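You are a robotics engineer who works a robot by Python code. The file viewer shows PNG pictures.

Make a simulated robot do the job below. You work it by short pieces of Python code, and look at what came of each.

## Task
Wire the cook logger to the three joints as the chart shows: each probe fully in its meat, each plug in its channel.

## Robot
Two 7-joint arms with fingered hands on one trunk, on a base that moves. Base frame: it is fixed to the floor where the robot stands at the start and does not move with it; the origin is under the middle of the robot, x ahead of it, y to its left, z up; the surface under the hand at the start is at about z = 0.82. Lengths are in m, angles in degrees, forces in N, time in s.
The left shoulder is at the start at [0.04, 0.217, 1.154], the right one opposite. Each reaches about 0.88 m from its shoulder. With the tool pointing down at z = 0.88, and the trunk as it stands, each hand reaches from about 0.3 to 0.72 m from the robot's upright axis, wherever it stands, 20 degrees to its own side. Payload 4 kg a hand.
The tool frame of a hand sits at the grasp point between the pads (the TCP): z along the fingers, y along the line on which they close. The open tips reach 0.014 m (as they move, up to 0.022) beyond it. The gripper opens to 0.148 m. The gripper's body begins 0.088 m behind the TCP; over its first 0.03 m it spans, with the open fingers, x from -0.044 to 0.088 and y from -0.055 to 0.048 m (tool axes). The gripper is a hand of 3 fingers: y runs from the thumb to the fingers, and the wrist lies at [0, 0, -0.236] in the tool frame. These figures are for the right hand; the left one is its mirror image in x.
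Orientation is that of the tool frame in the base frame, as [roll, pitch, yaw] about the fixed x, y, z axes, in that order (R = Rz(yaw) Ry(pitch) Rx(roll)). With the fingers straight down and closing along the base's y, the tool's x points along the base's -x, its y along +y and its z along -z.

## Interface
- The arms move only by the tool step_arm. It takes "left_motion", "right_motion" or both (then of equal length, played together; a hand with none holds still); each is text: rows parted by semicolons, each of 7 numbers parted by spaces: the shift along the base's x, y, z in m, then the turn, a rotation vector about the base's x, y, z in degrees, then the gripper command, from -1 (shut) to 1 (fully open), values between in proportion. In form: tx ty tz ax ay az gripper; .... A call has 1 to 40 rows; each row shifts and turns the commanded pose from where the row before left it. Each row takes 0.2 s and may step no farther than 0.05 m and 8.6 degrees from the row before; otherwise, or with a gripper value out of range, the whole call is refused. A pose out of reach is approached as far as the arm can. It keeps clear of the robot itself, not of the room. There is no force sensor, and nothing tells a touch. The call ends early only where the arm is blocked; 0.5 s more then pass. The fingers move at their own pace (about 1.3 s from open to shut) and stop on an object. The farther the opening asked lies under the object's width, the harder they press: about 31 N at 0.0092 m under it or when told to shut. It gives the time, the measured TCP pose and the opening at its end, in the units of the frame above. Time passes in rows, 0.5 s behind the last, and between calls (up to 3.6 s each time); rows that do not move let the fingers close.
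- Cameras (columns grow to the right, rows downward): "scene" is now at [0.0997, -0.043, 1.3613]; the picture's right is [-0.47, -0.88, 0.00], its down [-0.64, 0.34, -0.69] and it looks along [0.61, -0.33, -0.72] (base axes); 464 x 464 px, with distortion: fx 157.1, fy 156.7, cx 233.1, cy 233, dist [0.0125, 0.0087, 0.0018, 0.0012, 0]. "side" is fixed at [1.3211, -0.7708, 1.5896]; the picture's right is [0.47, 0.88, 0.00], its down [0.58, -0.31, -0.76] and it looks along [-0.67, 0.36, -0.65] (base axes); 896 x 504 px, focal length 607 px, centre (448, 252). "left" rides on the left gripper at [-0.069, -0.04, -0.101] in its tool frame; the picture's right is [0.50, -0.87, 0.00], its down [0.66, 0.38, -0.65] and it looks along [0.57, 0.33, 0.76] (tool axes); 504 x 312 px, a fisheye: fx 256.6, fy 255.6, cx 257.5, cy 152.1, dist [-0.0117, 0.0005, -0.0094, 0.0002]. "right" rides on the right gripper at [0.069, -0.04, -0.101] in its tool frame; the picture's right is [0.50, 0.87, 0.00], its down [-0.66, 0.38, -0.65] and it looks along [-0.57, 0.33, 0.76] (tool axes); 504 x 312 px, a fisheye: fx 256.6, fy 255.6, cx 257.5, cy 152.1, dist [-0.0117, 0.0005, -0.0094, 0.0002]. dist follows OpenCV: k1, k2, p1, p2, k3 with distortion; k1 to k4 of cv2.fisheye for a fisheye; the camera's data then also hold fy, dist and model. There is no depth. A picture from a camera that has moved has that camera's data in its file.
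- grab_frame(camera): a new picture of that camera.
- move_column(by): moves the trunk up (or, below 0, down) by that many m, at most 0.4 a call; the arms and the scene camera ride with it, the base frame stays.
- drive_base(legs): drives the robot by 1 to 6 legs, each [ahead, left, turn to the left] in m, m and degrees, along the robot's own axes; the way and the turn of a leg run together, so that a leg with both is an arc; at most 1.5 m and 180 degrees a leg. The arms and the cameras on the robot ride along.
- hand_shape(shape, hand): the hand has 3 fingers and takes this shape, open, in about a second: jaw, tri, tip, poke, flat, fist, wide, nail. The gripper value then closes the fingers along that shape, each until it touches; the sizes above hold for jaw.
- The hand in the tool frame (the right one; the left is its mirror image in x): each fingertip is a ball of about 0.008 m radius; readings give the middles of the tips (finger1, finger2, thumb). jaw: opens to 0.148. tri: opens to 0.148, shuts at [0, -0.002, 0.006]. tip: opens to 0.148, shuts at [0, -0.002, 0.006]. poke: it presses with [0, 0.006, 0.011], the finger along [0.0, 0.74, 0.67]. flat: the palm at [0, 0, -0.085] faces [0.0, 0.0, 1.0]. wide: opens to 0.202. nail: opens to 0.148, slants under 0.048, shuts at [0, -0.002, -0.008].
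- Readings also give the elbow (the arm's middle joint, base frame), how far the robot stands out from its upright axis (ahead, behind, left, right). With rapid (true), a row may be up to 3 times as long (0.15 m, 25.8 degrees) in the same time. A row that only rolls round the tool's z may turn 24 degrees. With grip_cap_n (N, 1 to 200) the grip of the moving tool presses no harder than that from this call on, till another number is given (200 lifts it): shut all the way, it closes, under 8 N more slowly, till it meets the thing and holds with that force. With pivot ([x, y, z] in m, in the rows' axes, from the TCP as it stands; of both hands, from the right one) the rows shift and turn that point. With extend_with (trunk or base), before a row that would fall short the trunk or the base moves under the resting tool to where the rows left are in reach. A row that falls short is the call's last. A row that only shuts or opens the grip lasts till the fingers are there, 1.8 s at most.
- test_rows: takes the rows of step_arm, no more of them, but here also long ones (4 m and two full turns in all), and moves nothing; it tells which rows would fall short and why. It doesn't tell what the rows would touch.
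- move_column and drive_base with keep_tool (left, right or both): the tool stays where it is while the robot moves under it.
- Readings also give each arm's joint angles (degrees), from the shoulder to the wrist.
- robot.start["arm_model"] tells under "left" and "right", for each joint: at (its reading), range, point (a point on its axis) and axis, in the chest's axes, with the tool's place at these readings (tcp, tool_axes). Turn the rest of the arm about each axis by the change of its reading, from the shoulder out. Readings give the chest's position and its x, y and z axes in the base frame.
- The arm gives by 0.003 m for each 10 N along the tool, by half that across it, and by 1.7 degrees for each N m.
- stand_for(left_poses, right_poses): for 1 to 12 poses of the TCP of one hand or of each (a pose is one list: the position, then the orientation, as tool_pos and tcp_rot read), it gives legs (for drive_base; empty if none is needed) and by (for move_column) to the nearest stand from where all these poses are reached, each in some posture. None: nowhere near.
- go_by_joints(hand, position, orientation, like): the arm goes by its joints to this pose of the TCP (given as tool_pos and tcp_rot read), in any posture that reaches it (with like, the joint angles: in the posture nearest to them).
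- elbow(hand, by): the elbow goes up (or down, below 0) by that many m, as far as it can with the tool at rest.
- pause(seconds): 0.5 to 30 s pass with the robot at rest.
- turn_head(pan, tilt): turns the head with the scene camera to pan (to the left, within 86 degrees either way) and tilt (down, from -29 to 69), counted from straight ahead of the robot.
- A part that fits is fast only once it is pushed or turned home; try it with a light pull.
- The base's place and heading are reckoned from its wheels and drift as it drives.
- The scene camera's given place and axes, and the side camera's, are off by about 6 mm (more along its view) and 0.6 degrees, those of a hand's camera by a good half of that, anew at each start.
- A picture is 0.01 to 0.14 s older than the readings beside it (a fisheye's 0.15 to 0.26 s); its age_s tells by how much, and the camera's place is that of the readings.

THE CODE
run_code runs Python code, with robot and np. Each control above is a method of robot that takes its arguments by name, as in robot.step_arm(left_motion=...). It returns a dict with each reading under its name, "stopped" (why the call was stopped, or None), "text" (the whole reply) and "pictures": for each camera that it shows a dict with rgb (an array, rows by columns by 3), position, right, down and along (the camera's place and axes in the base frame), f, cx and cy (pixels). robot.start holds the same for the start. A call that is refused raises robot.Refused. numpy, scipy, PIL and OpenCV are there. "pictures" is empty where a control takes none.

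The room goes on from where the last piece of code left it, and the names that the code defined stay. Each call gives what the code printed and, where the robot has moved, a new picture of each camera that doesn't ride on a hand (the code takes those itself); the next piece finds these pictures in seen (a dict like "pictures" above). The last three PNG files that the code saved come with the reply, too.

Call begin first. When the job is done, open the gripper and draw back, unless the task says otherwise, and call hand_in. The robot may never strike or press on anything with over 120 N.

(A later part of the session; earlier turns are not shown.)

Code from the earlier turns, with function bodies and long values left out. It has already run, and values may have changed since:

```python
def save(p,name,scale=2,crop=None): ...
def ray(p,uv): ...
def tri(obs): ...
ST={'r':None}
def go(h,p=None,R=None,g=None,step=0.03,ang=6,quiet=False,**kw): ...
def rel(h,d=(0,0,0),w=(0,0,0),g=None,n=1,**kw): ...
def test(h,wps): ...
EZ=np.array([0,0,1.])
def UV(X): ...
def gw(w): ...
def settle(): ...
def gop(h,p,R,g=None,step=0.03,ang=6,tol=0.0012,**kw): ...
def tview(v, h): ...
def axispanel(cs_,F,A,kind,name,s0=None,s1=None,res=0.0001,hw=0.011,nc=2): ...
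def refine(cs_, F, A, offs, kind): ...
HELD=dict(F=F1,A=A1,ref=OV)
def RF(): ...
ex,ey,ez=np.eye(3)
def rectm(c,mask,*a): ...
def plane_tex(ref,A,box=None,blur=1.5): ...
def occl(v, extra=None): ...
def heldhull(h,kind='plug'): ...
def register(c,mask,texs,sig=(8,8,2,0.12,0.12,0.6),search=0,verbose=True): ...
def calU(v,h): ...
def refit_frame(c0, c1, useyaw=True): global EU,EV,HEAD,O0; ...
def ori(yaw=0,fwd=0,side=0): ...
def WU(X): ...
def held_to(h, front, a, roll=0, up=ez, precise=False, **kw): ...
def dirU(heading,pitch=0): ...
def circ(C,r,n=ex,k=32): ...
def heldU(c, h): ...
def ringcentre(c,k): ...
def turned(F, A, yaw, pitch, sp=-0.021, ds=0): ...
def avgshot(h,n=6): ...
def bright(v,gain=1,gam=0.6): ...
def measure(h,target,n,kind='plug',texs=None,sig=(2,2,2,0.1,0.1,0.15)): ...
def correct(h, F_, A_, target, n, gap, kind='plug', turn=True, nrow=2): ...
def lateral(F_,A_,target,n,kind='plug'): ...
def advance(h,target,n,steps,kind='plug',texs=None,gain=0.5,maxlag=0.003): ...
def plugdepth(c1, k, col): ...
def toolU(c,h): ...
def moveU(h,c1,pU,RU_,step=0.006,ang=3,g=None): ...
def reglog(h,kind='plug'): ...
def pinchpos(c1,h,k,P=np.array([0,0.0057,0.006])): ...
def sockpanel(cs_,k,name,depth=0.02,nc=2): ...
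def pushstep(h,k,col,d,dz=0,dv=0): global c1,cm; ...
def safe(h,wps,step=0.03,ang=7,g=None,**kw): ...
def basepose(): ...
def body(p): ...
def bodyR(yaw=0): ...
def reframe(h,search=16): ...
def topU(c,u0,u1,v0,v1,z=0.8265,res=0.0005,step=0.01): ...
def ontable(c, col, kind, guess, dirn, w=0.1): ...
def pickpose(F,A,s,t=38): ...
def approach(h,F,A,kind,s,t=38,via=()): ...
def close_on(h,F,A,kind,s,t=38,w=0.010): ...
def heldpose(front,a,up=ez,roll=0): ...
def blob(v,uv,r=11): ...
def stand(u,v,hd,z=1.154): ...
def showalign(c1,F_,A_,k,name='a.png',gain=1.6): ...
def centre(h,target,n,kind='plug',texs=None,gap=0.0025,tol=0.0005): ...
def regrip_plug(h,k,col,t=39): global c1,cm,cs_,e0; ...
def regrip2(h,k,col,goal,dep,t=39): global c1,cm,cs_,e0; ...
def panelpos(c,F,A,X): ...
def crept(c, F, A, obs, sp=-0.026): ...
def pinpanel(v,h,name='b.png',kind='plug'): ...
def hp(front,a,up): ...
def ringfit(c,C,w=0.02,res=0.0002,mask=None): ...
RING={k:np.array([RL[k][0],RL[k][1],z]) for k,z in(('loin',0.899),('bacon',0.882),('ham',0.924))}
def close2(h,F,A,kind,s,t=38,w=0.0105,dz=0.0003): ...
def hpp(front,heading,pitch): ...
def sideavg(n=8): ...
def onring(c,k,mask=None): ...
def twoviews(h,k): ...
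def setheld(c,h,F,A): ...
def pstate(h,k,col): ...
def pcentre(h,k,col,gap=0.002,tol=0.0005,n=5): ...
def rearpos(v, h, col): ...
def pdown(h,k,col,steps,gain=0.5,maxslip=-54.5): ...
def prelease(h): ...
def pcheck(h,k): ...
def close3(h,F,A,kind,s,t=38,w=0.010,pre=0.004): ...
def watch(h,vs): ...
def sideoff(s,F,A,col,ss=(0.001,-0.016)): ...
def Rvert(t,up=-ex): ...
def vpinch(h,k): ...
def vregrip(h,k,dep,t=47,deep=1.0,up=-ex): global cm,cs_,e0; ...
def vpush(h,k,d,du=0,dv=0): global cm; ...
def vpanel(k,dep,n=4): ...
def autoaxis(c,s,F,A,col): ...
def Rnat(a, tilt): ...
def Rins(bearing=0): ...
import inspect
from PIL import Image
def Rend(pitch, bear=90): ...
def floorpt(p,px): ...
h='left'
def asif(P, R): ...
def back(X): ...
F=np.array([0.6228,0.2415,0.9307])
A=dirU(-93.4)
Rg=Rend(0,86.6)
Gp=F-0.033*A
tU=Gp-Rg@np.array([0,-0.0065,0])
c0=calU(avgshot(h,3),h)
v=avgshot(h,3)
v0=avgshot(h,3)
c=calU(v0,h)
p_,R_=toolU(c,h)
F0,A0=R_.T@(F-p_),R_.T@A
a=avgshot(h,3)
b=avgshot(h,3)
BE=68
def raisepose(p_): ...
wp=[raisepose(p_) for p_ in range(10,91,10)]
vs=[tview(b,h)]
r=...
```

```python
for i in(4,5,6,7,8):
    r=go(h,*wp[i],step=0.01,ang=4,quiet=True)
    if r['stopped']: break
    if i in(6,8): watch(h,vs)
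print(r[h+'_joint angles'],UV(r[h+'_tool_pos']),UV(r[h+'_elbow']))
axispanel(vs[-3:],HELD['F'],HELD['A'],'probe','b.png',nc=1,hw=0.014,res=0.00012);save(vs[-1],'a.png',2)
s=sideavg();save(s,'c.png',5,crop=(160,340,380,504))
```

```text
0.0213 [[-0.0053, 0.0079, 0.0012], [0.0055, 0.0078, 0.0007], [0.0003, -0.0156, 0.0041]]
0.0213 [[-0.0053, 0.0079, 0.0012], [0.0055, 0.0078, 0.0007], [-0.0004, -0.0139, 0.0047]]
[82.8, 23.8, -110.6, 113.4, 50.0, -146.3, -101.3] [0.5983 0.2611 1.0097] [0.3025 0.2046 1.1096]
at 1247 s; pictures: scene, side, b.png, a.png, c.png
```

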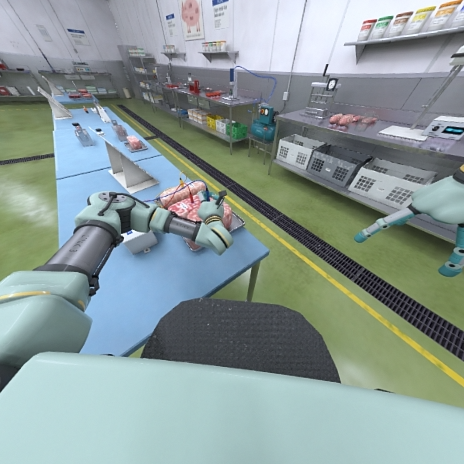

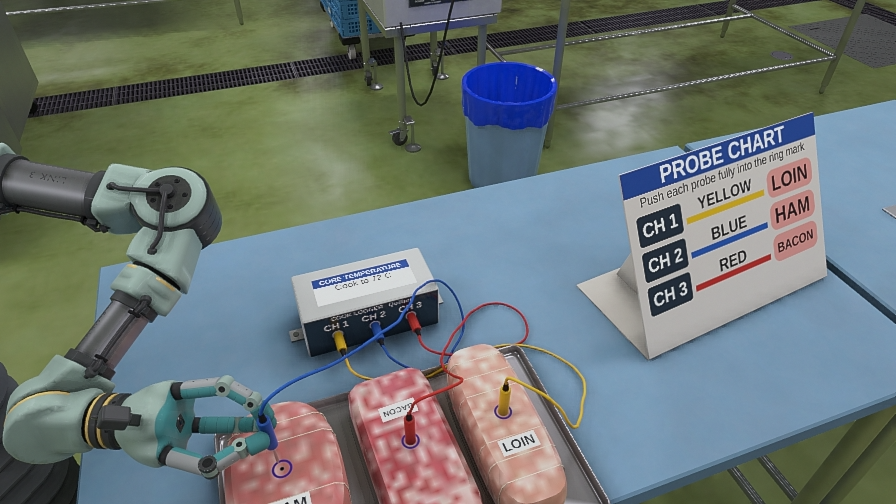

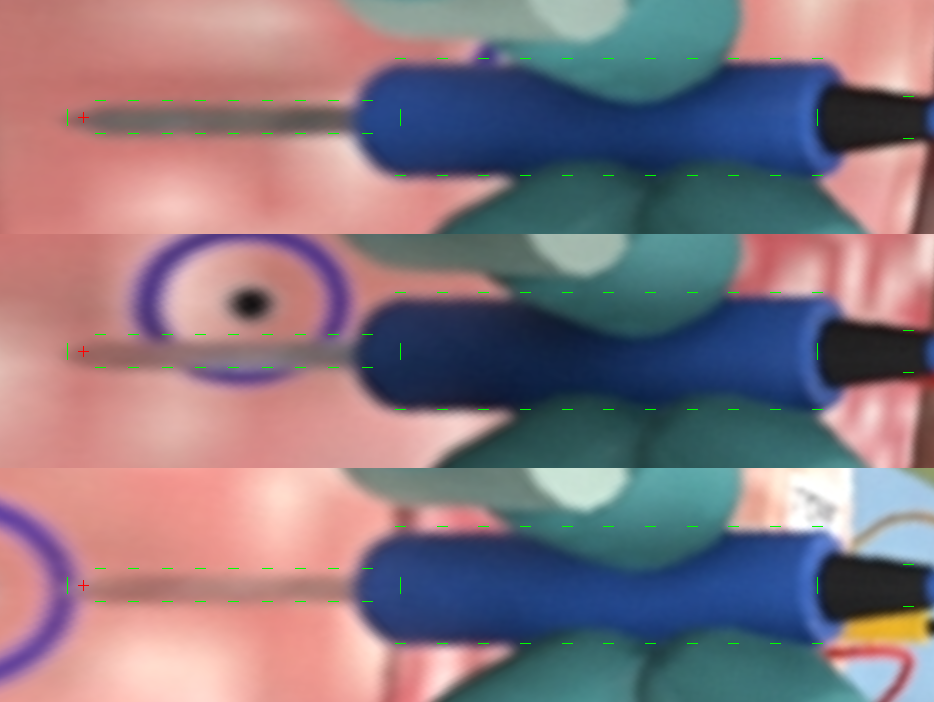

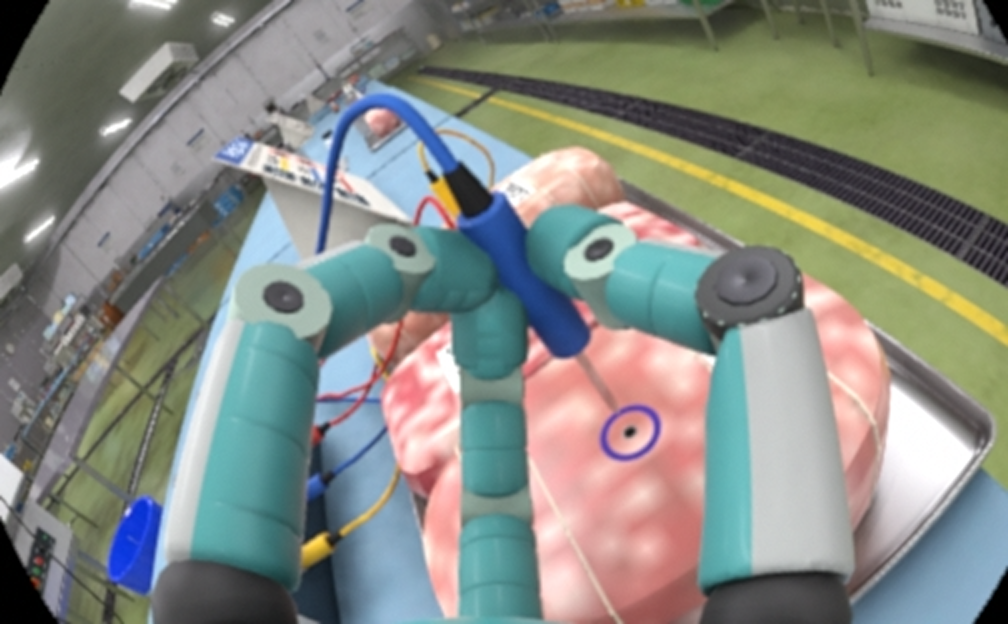

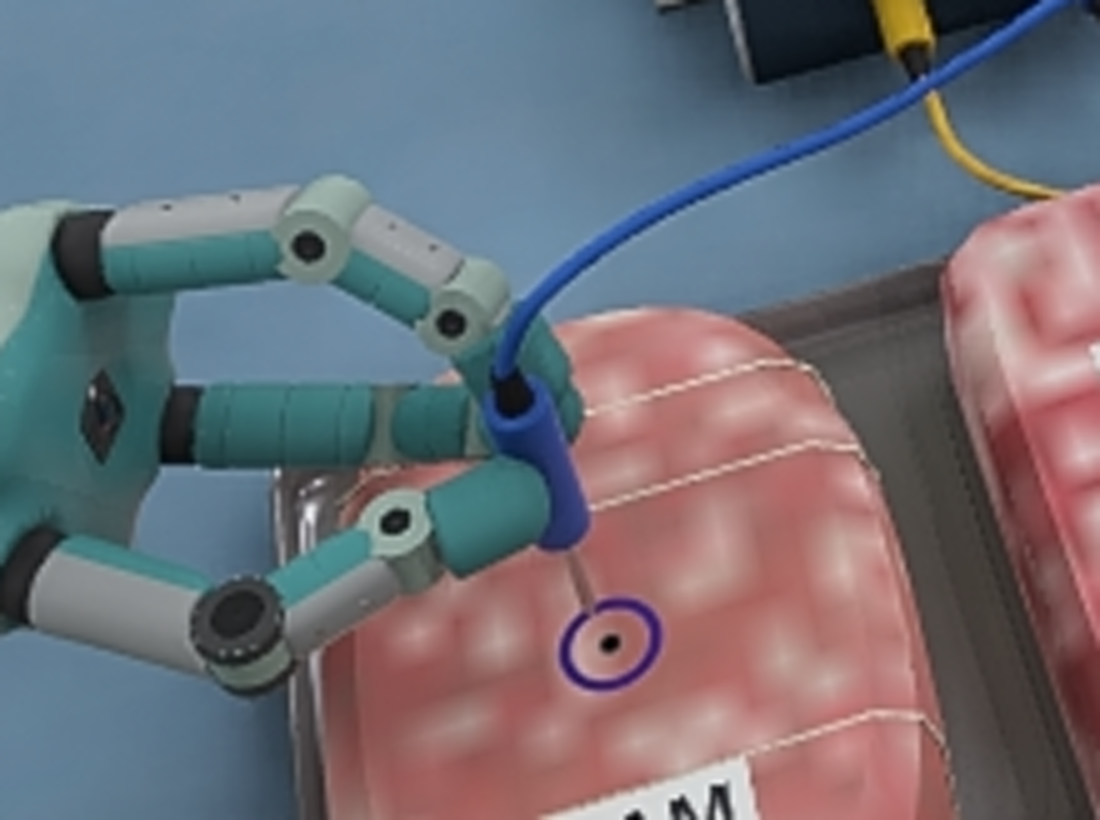

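```python
k='ham';c,s,v=twoviews(h,k);F_,A_=heldU(c,h)
print('tip',((F_+A_*0.04-RING[k])*1000).round(2),'tilt',np.degrees(A_[:2]).round(2))
print('side ring',(ringfit(s,RING[k])[0]-RING[k])*1000)
axispanel([c,s],F_,A_,'probe','b.png',nc=1,hw=0.014,s1=0.066,res=0.0001)
for cam in(c,s):
    d=F_-cam['position'];e=np.cross(d,A_);print(e/np.linalg.norm(e),d/np.linalg.norm(d))
```

```text
ring off [1.3 0.6 0. ] r 10.62
tip [ 1.16  0.03 13.29] tilt [-0.97  0.47]
side ring [ 0.0192 -0.1154  0.    ]
[-0.9985  0.0523  0.0173] [ 0.0279  0.7512 -0.6595]
[ 0.1646 -0.9863 -0.0109] [-0.555  -0.0835 -0.8276]
at 1247 s; pictures: b.png
```

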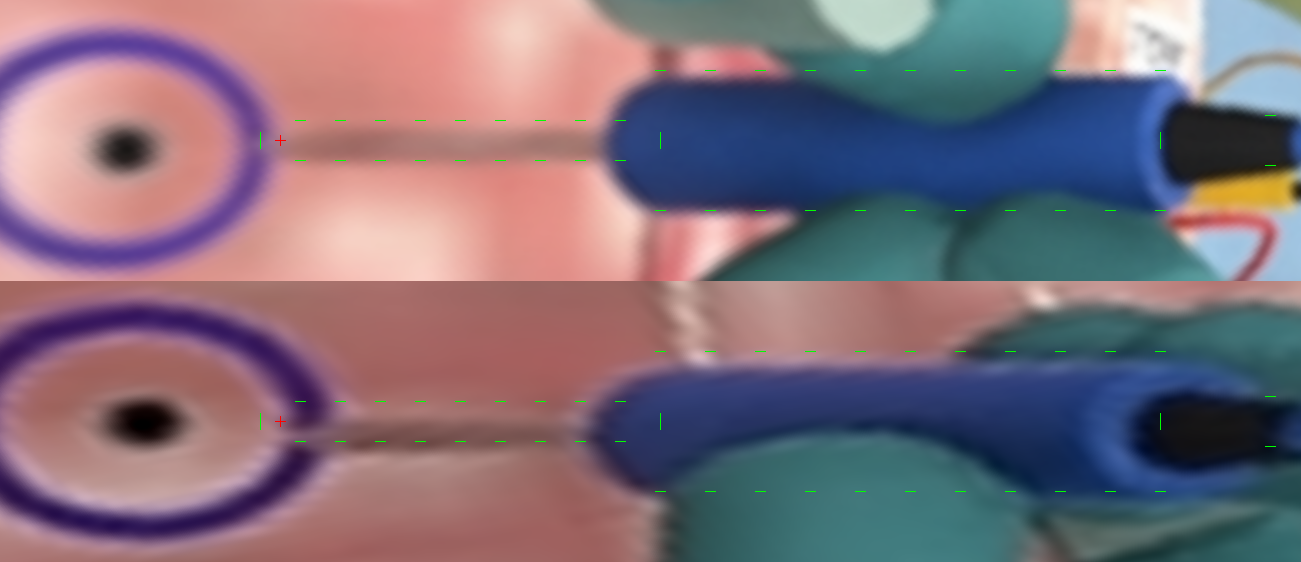

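```python
F_,A_=refine([c,s],F_,A_,[[(0.033,0.6,None),(0.008,0.45,None),(-0.047,0.3,None),(0.0,0.45,0.3)],[(0.030,1.8,None),(0.012,1.55,None),(-0.055,1.0,None)]],'probe')
setheld(c,h,F_,A_);print('tip',((F_+A_*0.04-RING[k])*1000).round(2),'tilt',np.degrees(A_[:2]).round(2))
correct(h,F_,A_,RING[k],ez,0.003,kind='probe',nrow=4)
c,s,v=twoviews(h,k);F_,A_=heldU(c,h)
print('tip',((F_+A_*0.04-RING[k])*1000).round(2),'tilt',np.degrees(A_[:2]).round(2))
axispanel([c,s],F_,A_,'probe','b.png',nc=1,hw=0.014,s1=0.058,res=0.0001)
```

```text
resid [0.08 0.1  0.04 0.   0.01 0.01 0.04 0.05 0.01]
held [ 0.0314 -0.0029  0.0051] [ 0.9998  0.0161 -0.0126]
tip [ 0.49 -1.95 14.43] tilt [-1.2  -0.09]
ring off [1. 0. 0.] r 10.61
tip [-0.55  0.87  3.2 ] tilt [0.08 0.12]
at 1248 s; pictures: scene, side, b.png
```

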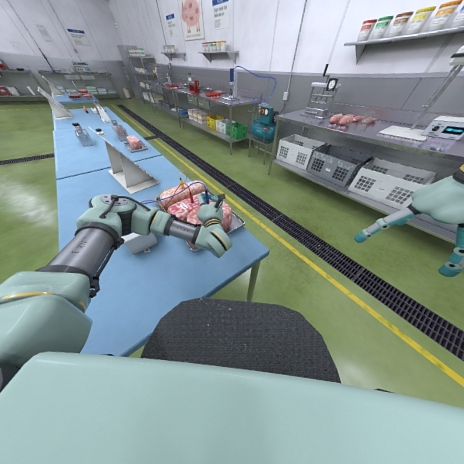

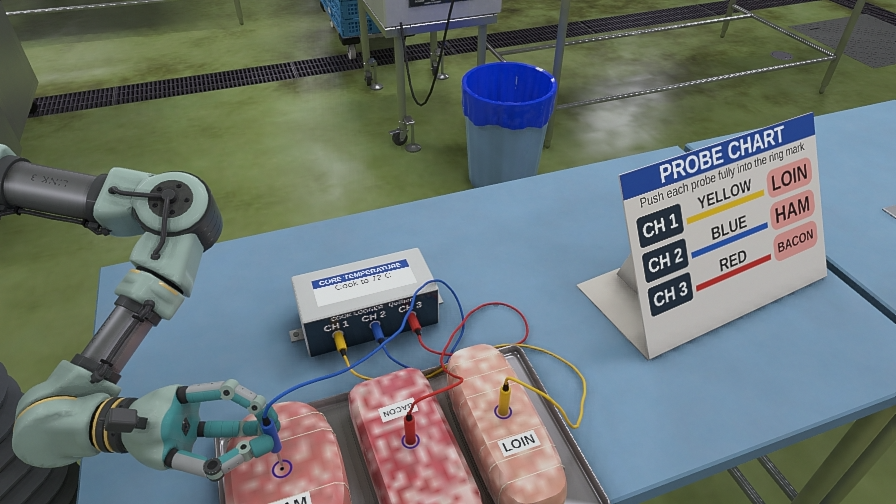

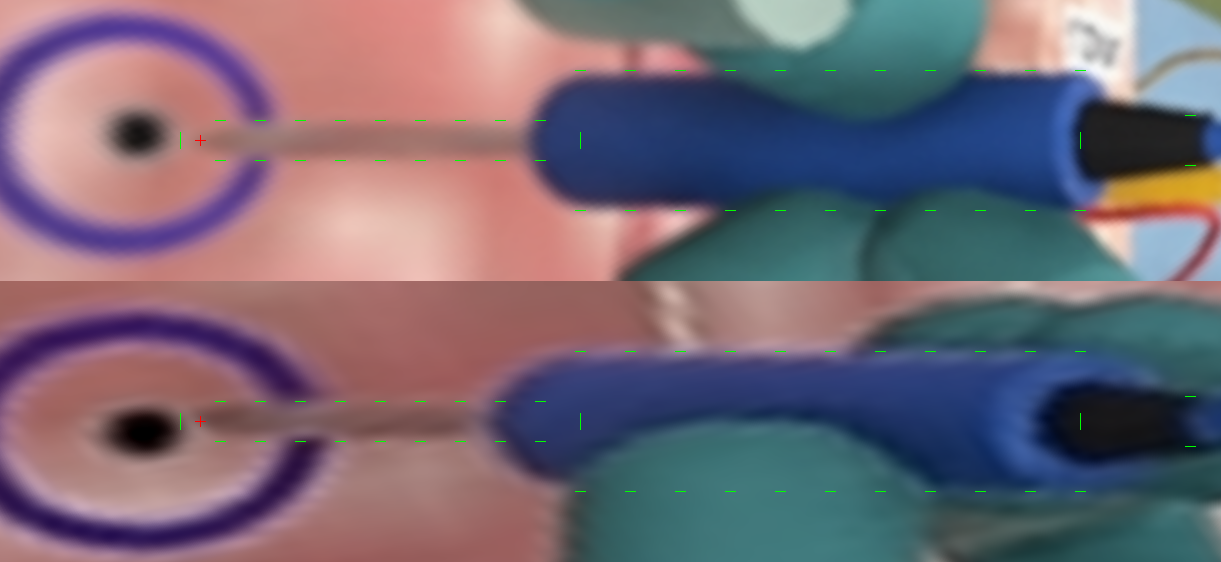

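```python
def st2():
    c,s,v=twoviews(h,k);F_,A_=heldU(c,h);print('   tip',((F_+A_*0.04-RING[k])*1000).round(2),'tilt',np.degrees(A_[:2]).round(2),ST['r'][h+'_width'],ST['r'][h+'_fingertips']);return c,s,F_,A_
for i in range(4):
    e=F_+A_*0.04-RING[k]-0.0015*ez
    if np.linalg.norm(e[:2])<0.00045: break
    rel(h,RF()@(-0.7*e),n=2);settle();c,s,F_,A_=st2()
axispanel([c,s],F_,A_,'probe','a.png',nc=1,hw=0.014,s1=0.058,res=0.0001)
if np.linalg.norm(e[:2])<0.0007:
    for stp in(0.004,0.004):
        e=F_+A_*0.04-RING[k];z0=F_[2]
        rel(h,RF()@np.array([-0.4*e[0],-0.4*e[1],-stp]),n=3);settle();c,s,F_,A_=st2();print('moved',(z0-F_[2])*1000)
        if stp-(z0-F_[2])>0.002: break
    axispanel([c,s],F_,A_,'probe','b.png',nc=1,hw=0.014,s1=0.058,res=0.0001)
```

```text
ring off [1.5 1.  0. ] r 10.67
   tip [-0.25 -0.71  2.49] tilt [0.06 0.23] 0.0213 [[-0.0053, 0.0079, 0.0012], [0.0055, 0.0078, 0.0007], [-0.0004, -0.0139, 0.0047]]
ring off [1.3 0.6 0. ] r 10.65
   tip [ 0.03 -0.27  1.82] tilt [0.06 0.23] 0.0213 [[-0.0053, 0.0079, 0.0012], [0.0055, 0.0078, 0.0007], [-0.0004, -0.0139, 0.0047]]
ring off [-0.   0.2  0. ] r 10.62
   tip [-0.05 -0.27 -2.82] tilt [0.04 0.1 ] 0.0213 [[-0.0053, 0.0079, 0.0012], [0.0055, 0.0078, 0.0007], [-0.0004, -0.0139, 0.0047]]
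moved 4.6480498027894335
ring off [ 1.7 -0.2  0. ] r 10.61
   tip [ 0.32  0.42 -7.11] tilt [0.15 0.15] 0.0213 [[-0.0053, 0.0079, 0.0012], [0.0055, 0.0078, 0.0007], [-0.0004, -0.0139, 0.0047]]
moved 4.290702375105981
at 1254 s; pictures: scene, side, a.png, b.png
```

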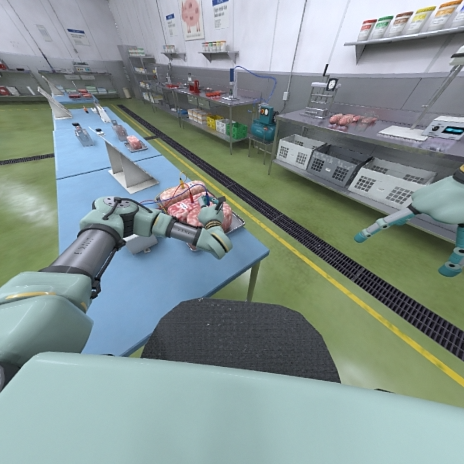

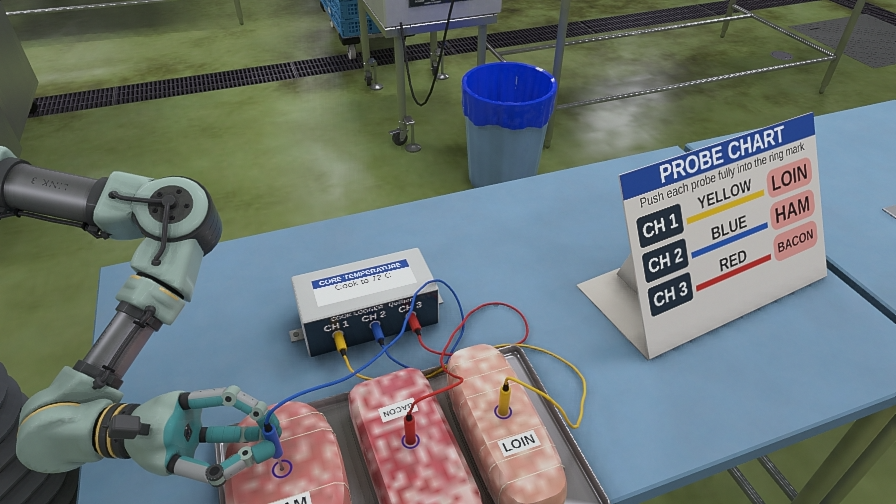

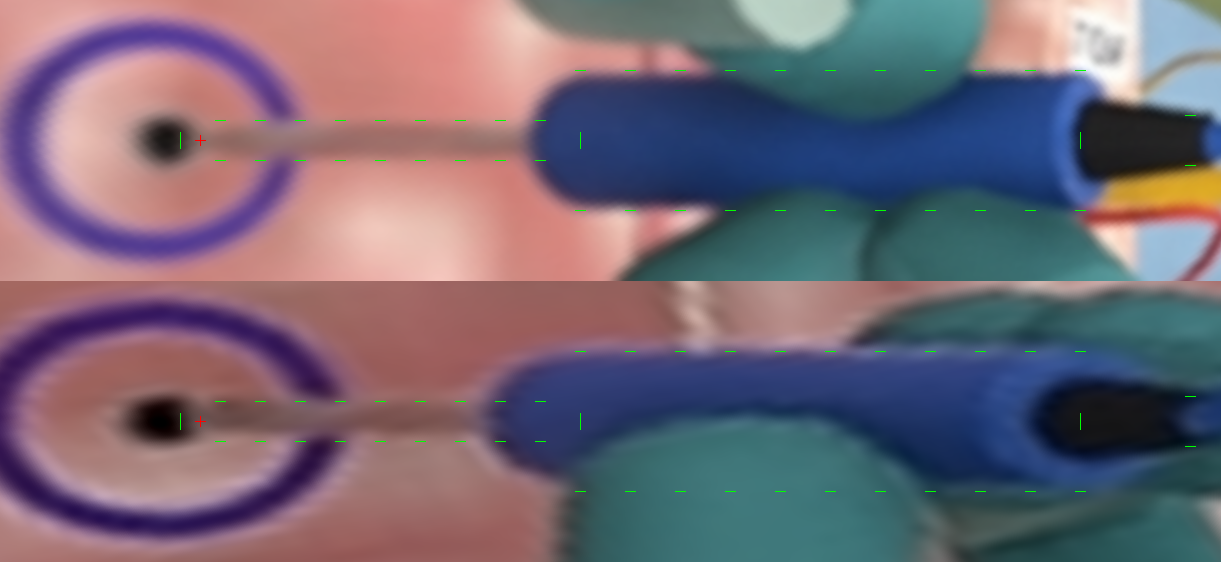

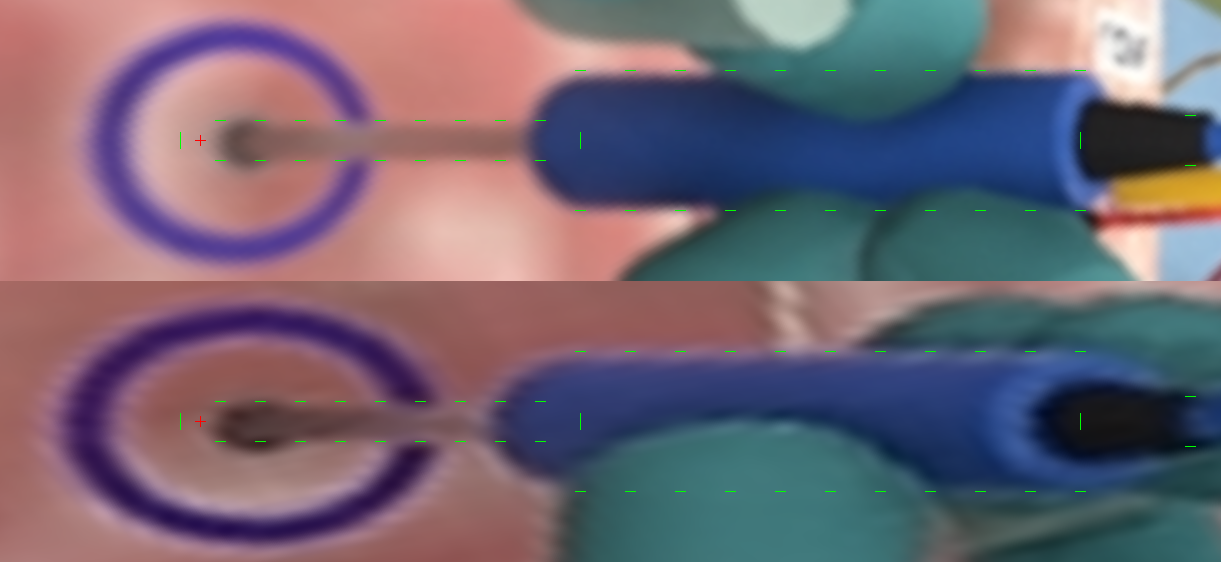

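```python
save(s,'a.png',6,crop=(170,370,330,504));save(c,'b.png',3)
p_,R_=toolU(c,h);print(p_*1000)
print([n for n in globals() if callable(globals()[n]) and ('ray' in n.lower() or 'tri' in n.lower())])
```

```text
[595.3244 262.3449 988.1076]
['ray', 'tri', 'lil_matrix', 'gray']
at 1254 s; pictures: a.png, b.png
```

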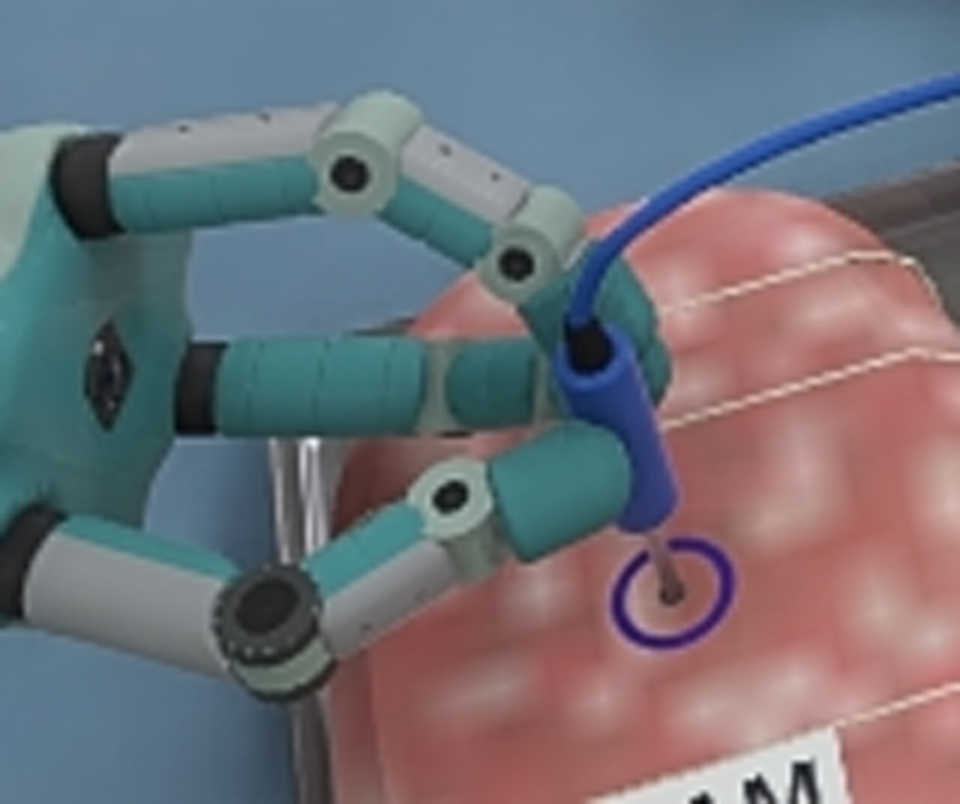

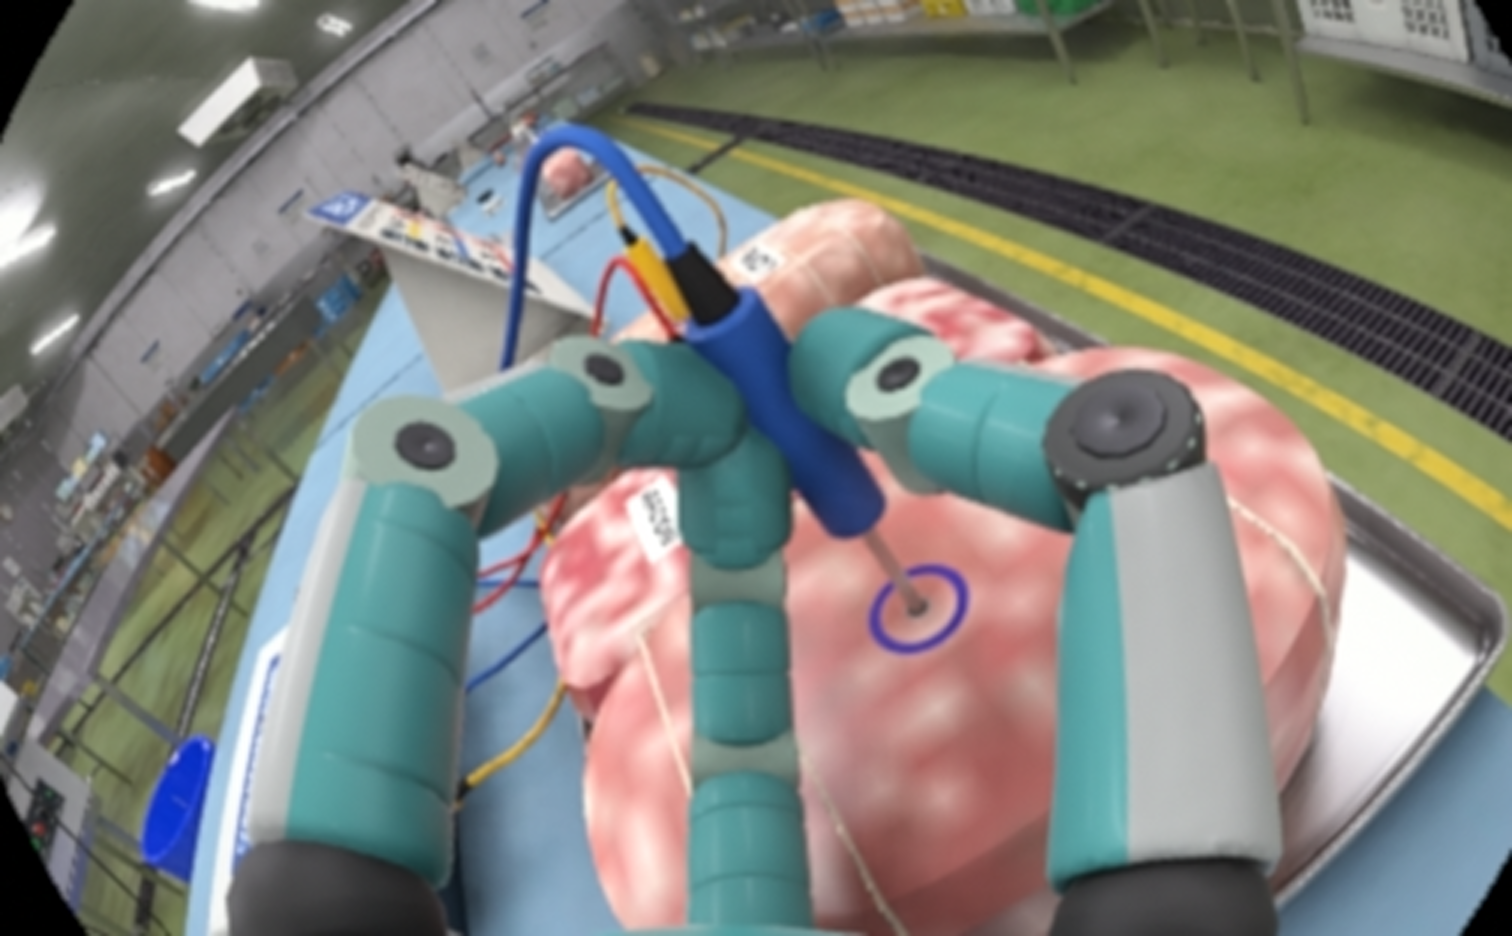

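```python
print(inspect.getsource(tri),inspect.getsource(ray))
def tri2(obs):
    M=np.zeros((3,3));b_=np.zeros(3)
    for cam,px in obs:
        d=np.ravel(ray(cam,px));d=d/np.linalg.norm(d);P=np.eye(3)-np.outer(d,d);M+=P;b_+=P@cam['position']
    return np.linalg.solve(M,b_)
for nm,a_,b_ in[('knuckle',(349,174),(425,445)),('distal',(516,264),(603,370)),('thumb kn',(267,606),(1120,415)),('thumb d',(451,495),(898,374))]:
    X=tri2([(s,((a_[0]+.5)/6-.5+170,(a_[1]+.5)/6-.5+370)),(c,((b_[0]+.5)/3-.5,(b_[1]+.5)/3-.5))]);T=R_.T@(X-p_)
    cen=T-0.010*np.array([-0.5,-0.866,0]) if 'thumb' not in nm else T+[0.011,0,0]
    print(nm,(T*1000).round(1),'centre',(cen*1000).round(1),'mirror in table',((p_+R_@(cen*[-1,1,1]))*1000).round(1))
```

```text
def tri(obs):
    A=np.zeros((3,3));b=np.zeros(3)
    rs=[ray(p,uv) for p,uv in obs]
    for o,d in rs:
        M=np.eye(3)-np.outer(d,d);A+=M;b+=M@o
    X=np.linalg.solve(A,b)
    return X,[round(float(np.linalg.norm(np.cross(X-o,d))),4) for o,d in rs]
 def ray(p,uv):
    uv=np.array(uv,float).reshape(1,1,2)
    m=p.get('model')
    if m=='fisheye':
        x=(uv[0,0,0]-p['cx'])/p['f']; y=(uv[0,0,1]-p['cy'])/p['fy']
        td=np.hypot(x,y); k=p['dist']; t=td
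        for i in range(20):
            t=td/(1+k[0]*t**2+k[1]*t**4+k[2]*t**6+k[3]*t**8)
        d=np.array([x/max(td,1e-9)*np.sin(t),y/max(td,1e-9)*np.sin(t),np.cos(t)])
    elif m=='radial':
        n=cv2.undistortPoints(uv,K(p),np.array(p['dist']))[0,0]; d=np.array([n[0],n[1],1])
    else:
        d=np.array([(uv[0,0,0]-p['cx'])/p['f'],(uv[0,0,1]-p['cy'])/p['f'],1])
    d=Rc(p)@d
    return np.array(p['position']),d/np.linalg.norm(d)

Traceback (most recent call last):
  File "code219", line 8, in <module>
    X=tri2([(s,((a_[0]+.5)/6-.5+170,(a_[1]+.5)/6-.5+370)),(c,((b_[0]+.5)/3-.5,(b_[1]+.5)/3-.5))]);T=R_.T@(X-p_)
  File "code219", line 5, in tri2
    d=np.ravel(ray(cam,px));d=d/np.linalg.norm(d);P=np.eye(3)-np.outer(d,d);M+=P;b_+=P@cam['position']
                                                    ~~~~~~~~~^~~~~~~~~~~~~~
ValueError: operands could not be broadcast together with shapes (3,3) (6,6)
at 1254 s; pictures: none, as the robot has not moved
```

```python
for nm,a_,b_ in[('knuckle',(349,174),(425,445)),('distal',(516,264),(603,370)),('thumb kn',(267,606),(1120,415)),('thumb d',(451,495),(898,374))]:
    X,er=tri([(s,((a_[0]+.5)/6-.5+170,(a_[1]+.5)/6-.5+370)),(c,((b_[0]+.5)/3-.5,(b_[1]+.5)/3-.5))]);T=R_.T@(X-p_)
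    cen=T-0.010*np.array([-0.5,-0.866,0]) if 'thumb' not in nm else T+[0.011,0,0]
    print(nm,er,(T*1000).round(1),'centre',(cen*1000).round(1),'mirror in table',((p_+R_@(cen*[-1,1,1]))*1000).round(1))
Image.fromarray(topU(s,0.49,0.70,0.18,0.35,z=0.924,res=0.00025,step=0.01)).save('a.png')
```

```text
knuckle [0.0, 0.0] [-43.4  16.6 -39.7] centre [-38.4  25.3 -39.7] mirror in table [557.8 235.4 948.6]
distal [0.0001, 0.0001] [-27.3   9.8 -10.4] centre [-22.3  18.5 -10.4] mirror in table [574.8 259.9 965.4]
thumb kn [0.0001, 0.0001] [-10.5 -50.  -40.6] centre [  0.5 -50.  -40.6] mirror in table [626.3 205.9 988.8]
thumb d [0.0001, 0.0001] [ -9.3 -26.8 -15.5] centre [  1.7 -26.8 -15.5] mirror in table [614.3 237.9 990.1]
at 1254 s; pictures: a.png
```

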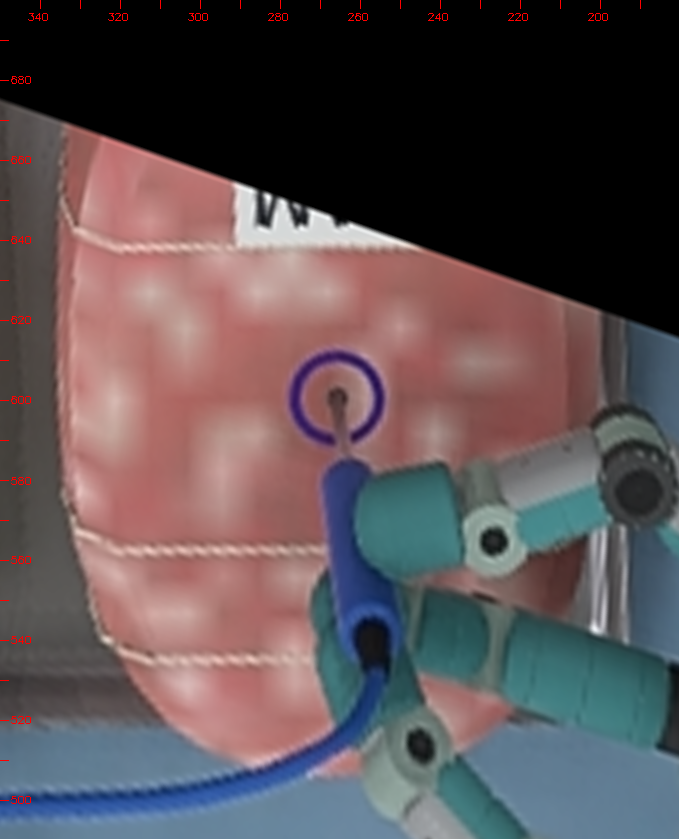

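```python
for stp in(0.004,0.004,0.003):
    e=F_+A_*0.03-RING[k];z0=F_[2]
    rel(h,RF()@np.array([-0.4*e[0],-0.4*e[1],-stp]),n=3);settle();c,s,F_,A_=st2();print('moved',(z0-F_[2])*1000)
    if stp-(z0-F_[2])>0.002: break
axispanel([c,s],F_,A_,'probe','b.png',nc=1,hw=0.014,s1=0.045,res=0.0001);save(s,'a.png',5,crop=(170,370,330,504))
```

```text
ring off [0.4 0.8 0. ] r 10.64
   tip [ -0.24   0.15 -10.23] tilt [0.1 0.1] 0.0213 [[-0.0053, 0.0079, 0.0012], [0.0055, 0.0078, 0.0007], [-0.0004, -0.0139, 0.0047]]
moved 3.1174317562985276
ring off [1.2 1.2 0. ] r 10.65
   tip [  0.27   0.46 -14.61] tilt [0.13 0.09] 0.0213 [[-0.0053, 0.0079, 0.0012], [0.0055, 0.0078, 0.0007], [-0.0004, -0.0139, 0.0047]]
moved 4.378662904890862
ring off [1.4 1.3 0. ] r 10.69
   tip [ -0.01  -0.64 -16.24] tilt [0.13 0.22] 0.0213 [[-0.0062, 0.0083, 0.0012], [0.0055, 0.0078, 0.0007], [-0.0004, -0.0139, 0.0047]]
moved 1.6253610493472959
at 1258 s; pictures: scene, side, b.png, a.png
```

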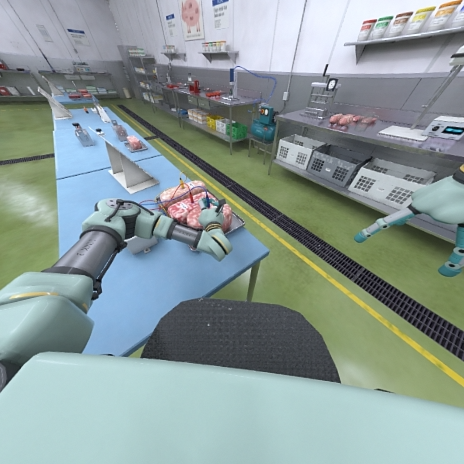

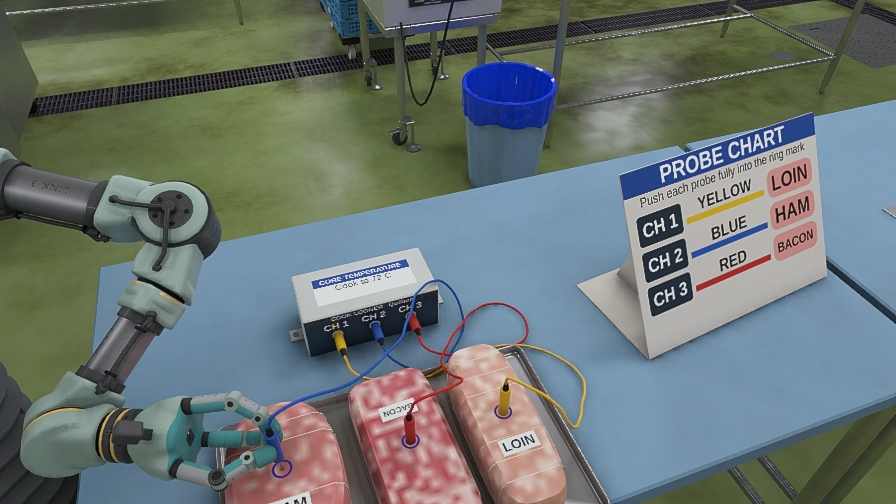

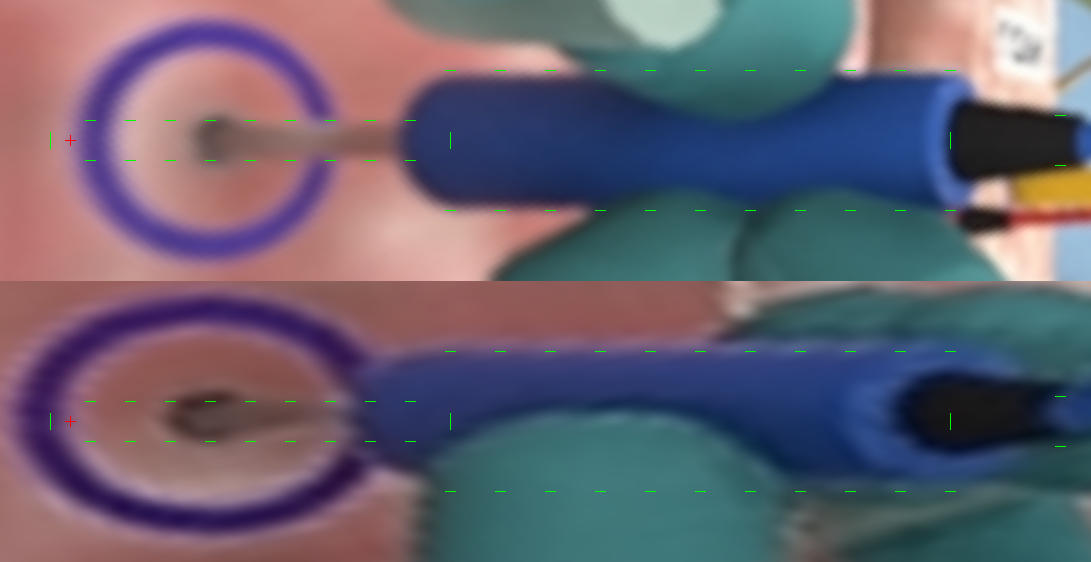

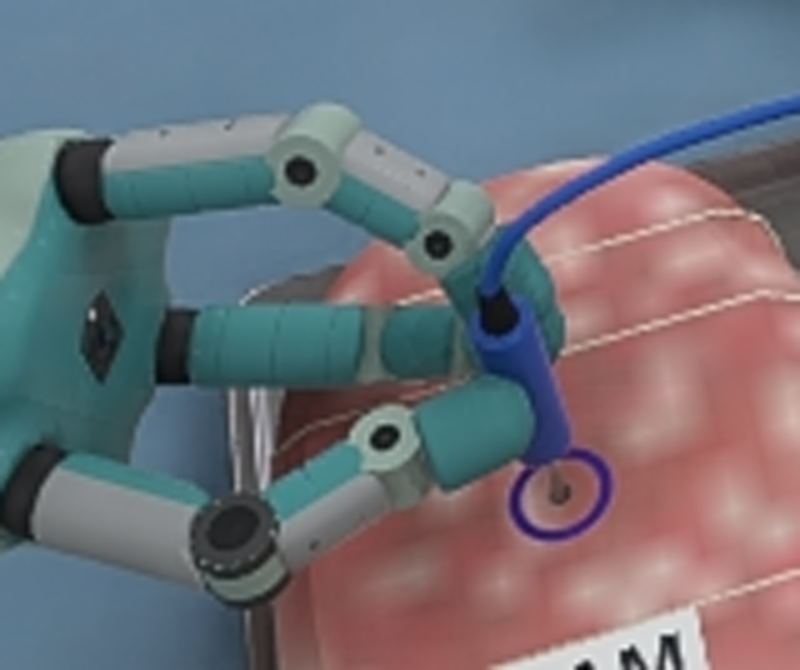

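```python
z0=F_[2];rel(h,(0,0,-0.0025),n=2);settle();c,s,F_,A_=st2();print('moved',(z0-F_[2])*1000)
p_,R_=toolU(c,h);yU=R_[:,1]
rel(h,g=gw(0.024));settle()
rel(h,RF()@(0.002*yU+0.004*ez),n=3,g=gw(0.031));settle()
c2,s2,v=twoviews(h,k);print(ST['r'][h+'_width'],ST['r'][h+'_fingertips'],toolU(c2,h)[0]*1000)
axispanel([c,s,c2,s2],RING[k]+0.021*ez,-ez,'probe','b.png',nc=2,hw=0.016,s1=0.035,res=0.00012);save(s2,'a.png',5,crop=(170,370,330,504))
```

```text
ring off [0.9 1.1 0. ] r 10.75
   tip [  0.17  -0.24 -19.2 ] tilt [0.16 0.15] 0.0213 [[-0.0062, 0.0083, 0.0012], [0.0055, 0.0078, 0.0007], [-0.0004, -0.0139, 0.0047]]
moved 2.966137175821615
ring off [1.1 0.7 0. ] r 10.78
0.0305 [[-0.0197, 0.0117, 0.0066], [0.0224, 0.0115, 0.0071], [-0.0001, -0.0253, 0.0058]] [593.6952 262.7154 979.307 ]
at 1262 s; pictures: scene, side, b.png, a.png
```

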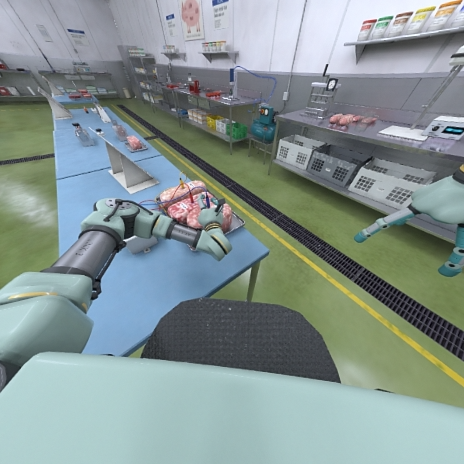

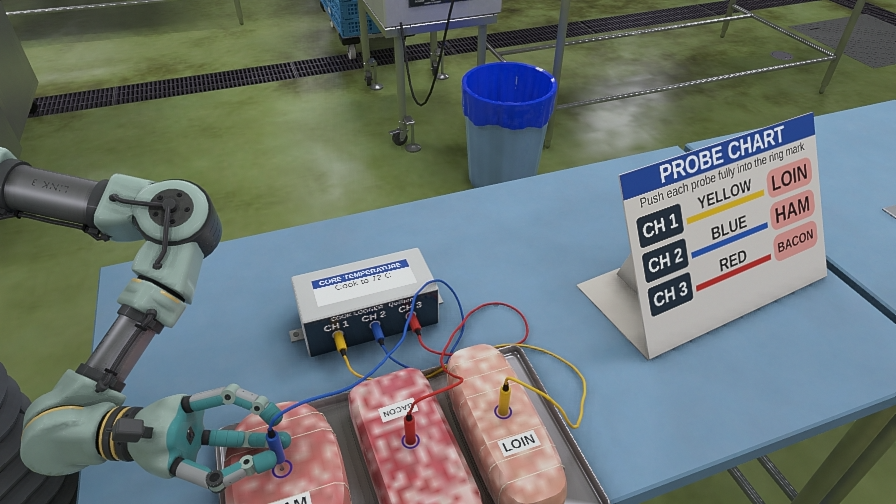

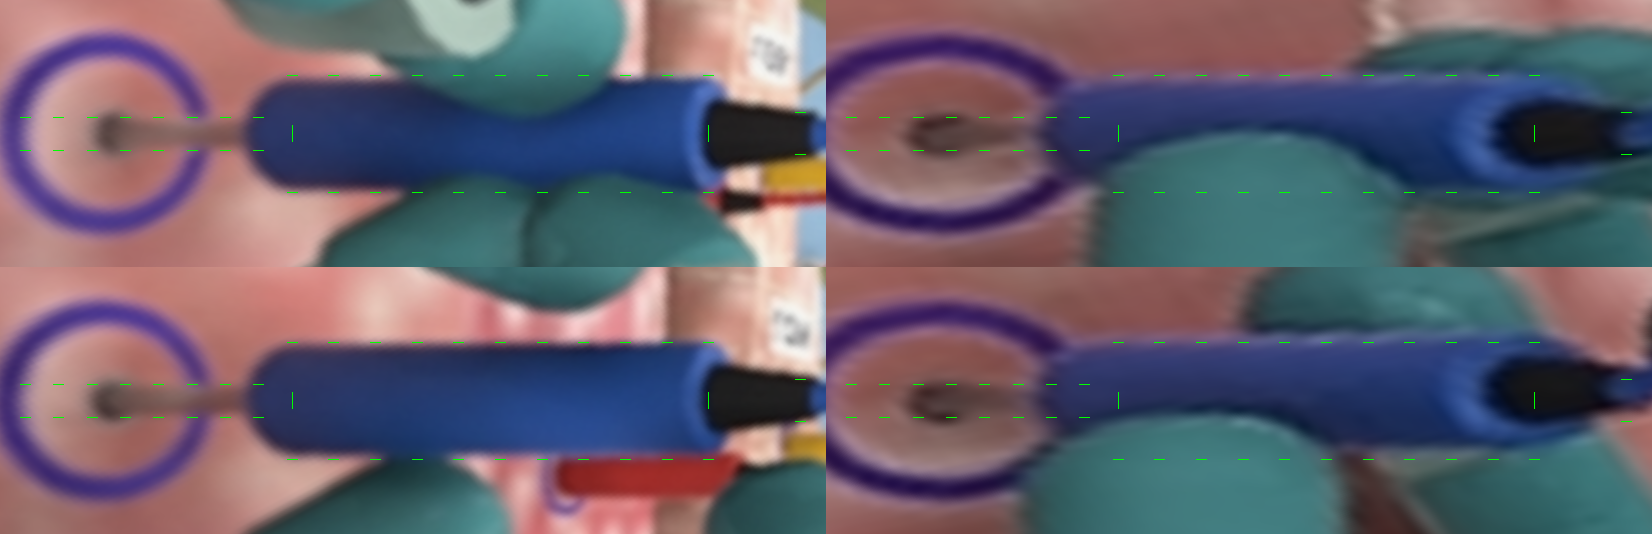

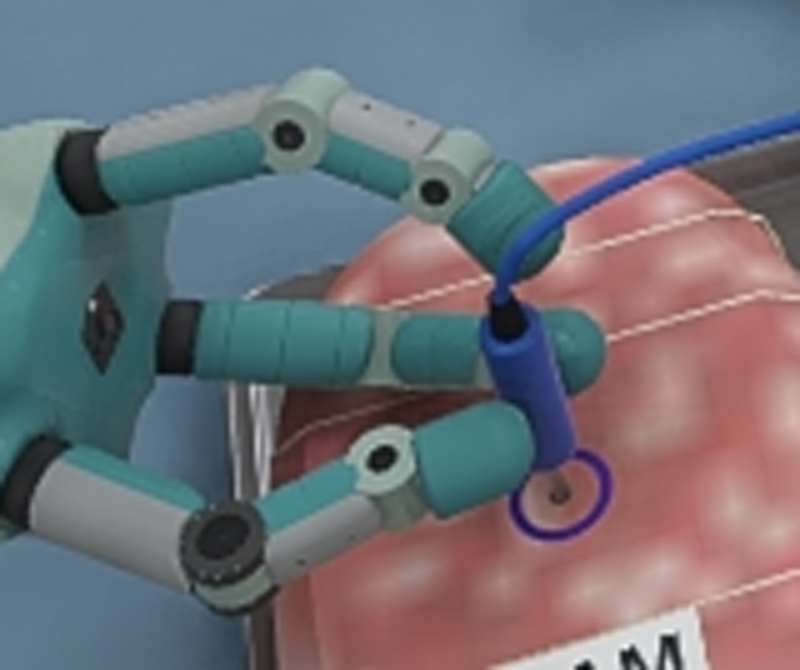

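```python
Rk=Rend(64,BE);GP=np.array([0,-0.0058,0.002]);goal=RING[k]+np.array([0,0,0.021+0.032])
off=calU(v,h)['position']-c2['position']   # frame error at the ring
tU=goal-Rk@GP+off
print(test(h,[(WU(tU),RF()@Rk),(WU(tU-0.025*ez),RF()@Rk)]).split('\n')[0])
rel(h,g=gw(0.036));settle()
gop(h,WU(tU),RF()@Rk,step=0.003,ang=2.5)
def gpos():
    c,s,v=twoviews(h,k);p,R=toolU(c,h);return (p+R@GP-RING[k])*1000,c,s,R
for i in range(3):
    e,c,s,R_=gpos();print(e.round(1))
    d=(goal-RING[k])*1000-e
    if np.abs(d).max()<0.8: break
    rel(h,RF()@d*0.7/1000,n=2);settle()
axispanel([c,s],RING[k]+0.021*ez,-ez,'probe','b.png',nc=1,hw=0.022,s1=0.035,res=0.00012);save(s,'a.png',5,crop=(170,350,330,504))
```

```text
every row is in reach
left uvz [595.3 266.7 978.4] err [-0.2 -0.5  0.6] ang 0.26 w 0.0352 j [92.0, 26.9, -107.4, 114.1, 66.2, -121.0, -116.6]
ring off [1.6 1.8 0. ] r 11.25
[-0.7 -1.6 53.5]
ring off [2.  2.8 0. ] r 11.20
[ 0.2 -0.9 52.6]
ring off [0.8 2.5 0. ] r 11.20
[-0.4  0.1 53. ]
at 1271 s; pictures: scene, side, b.png, a.png
```

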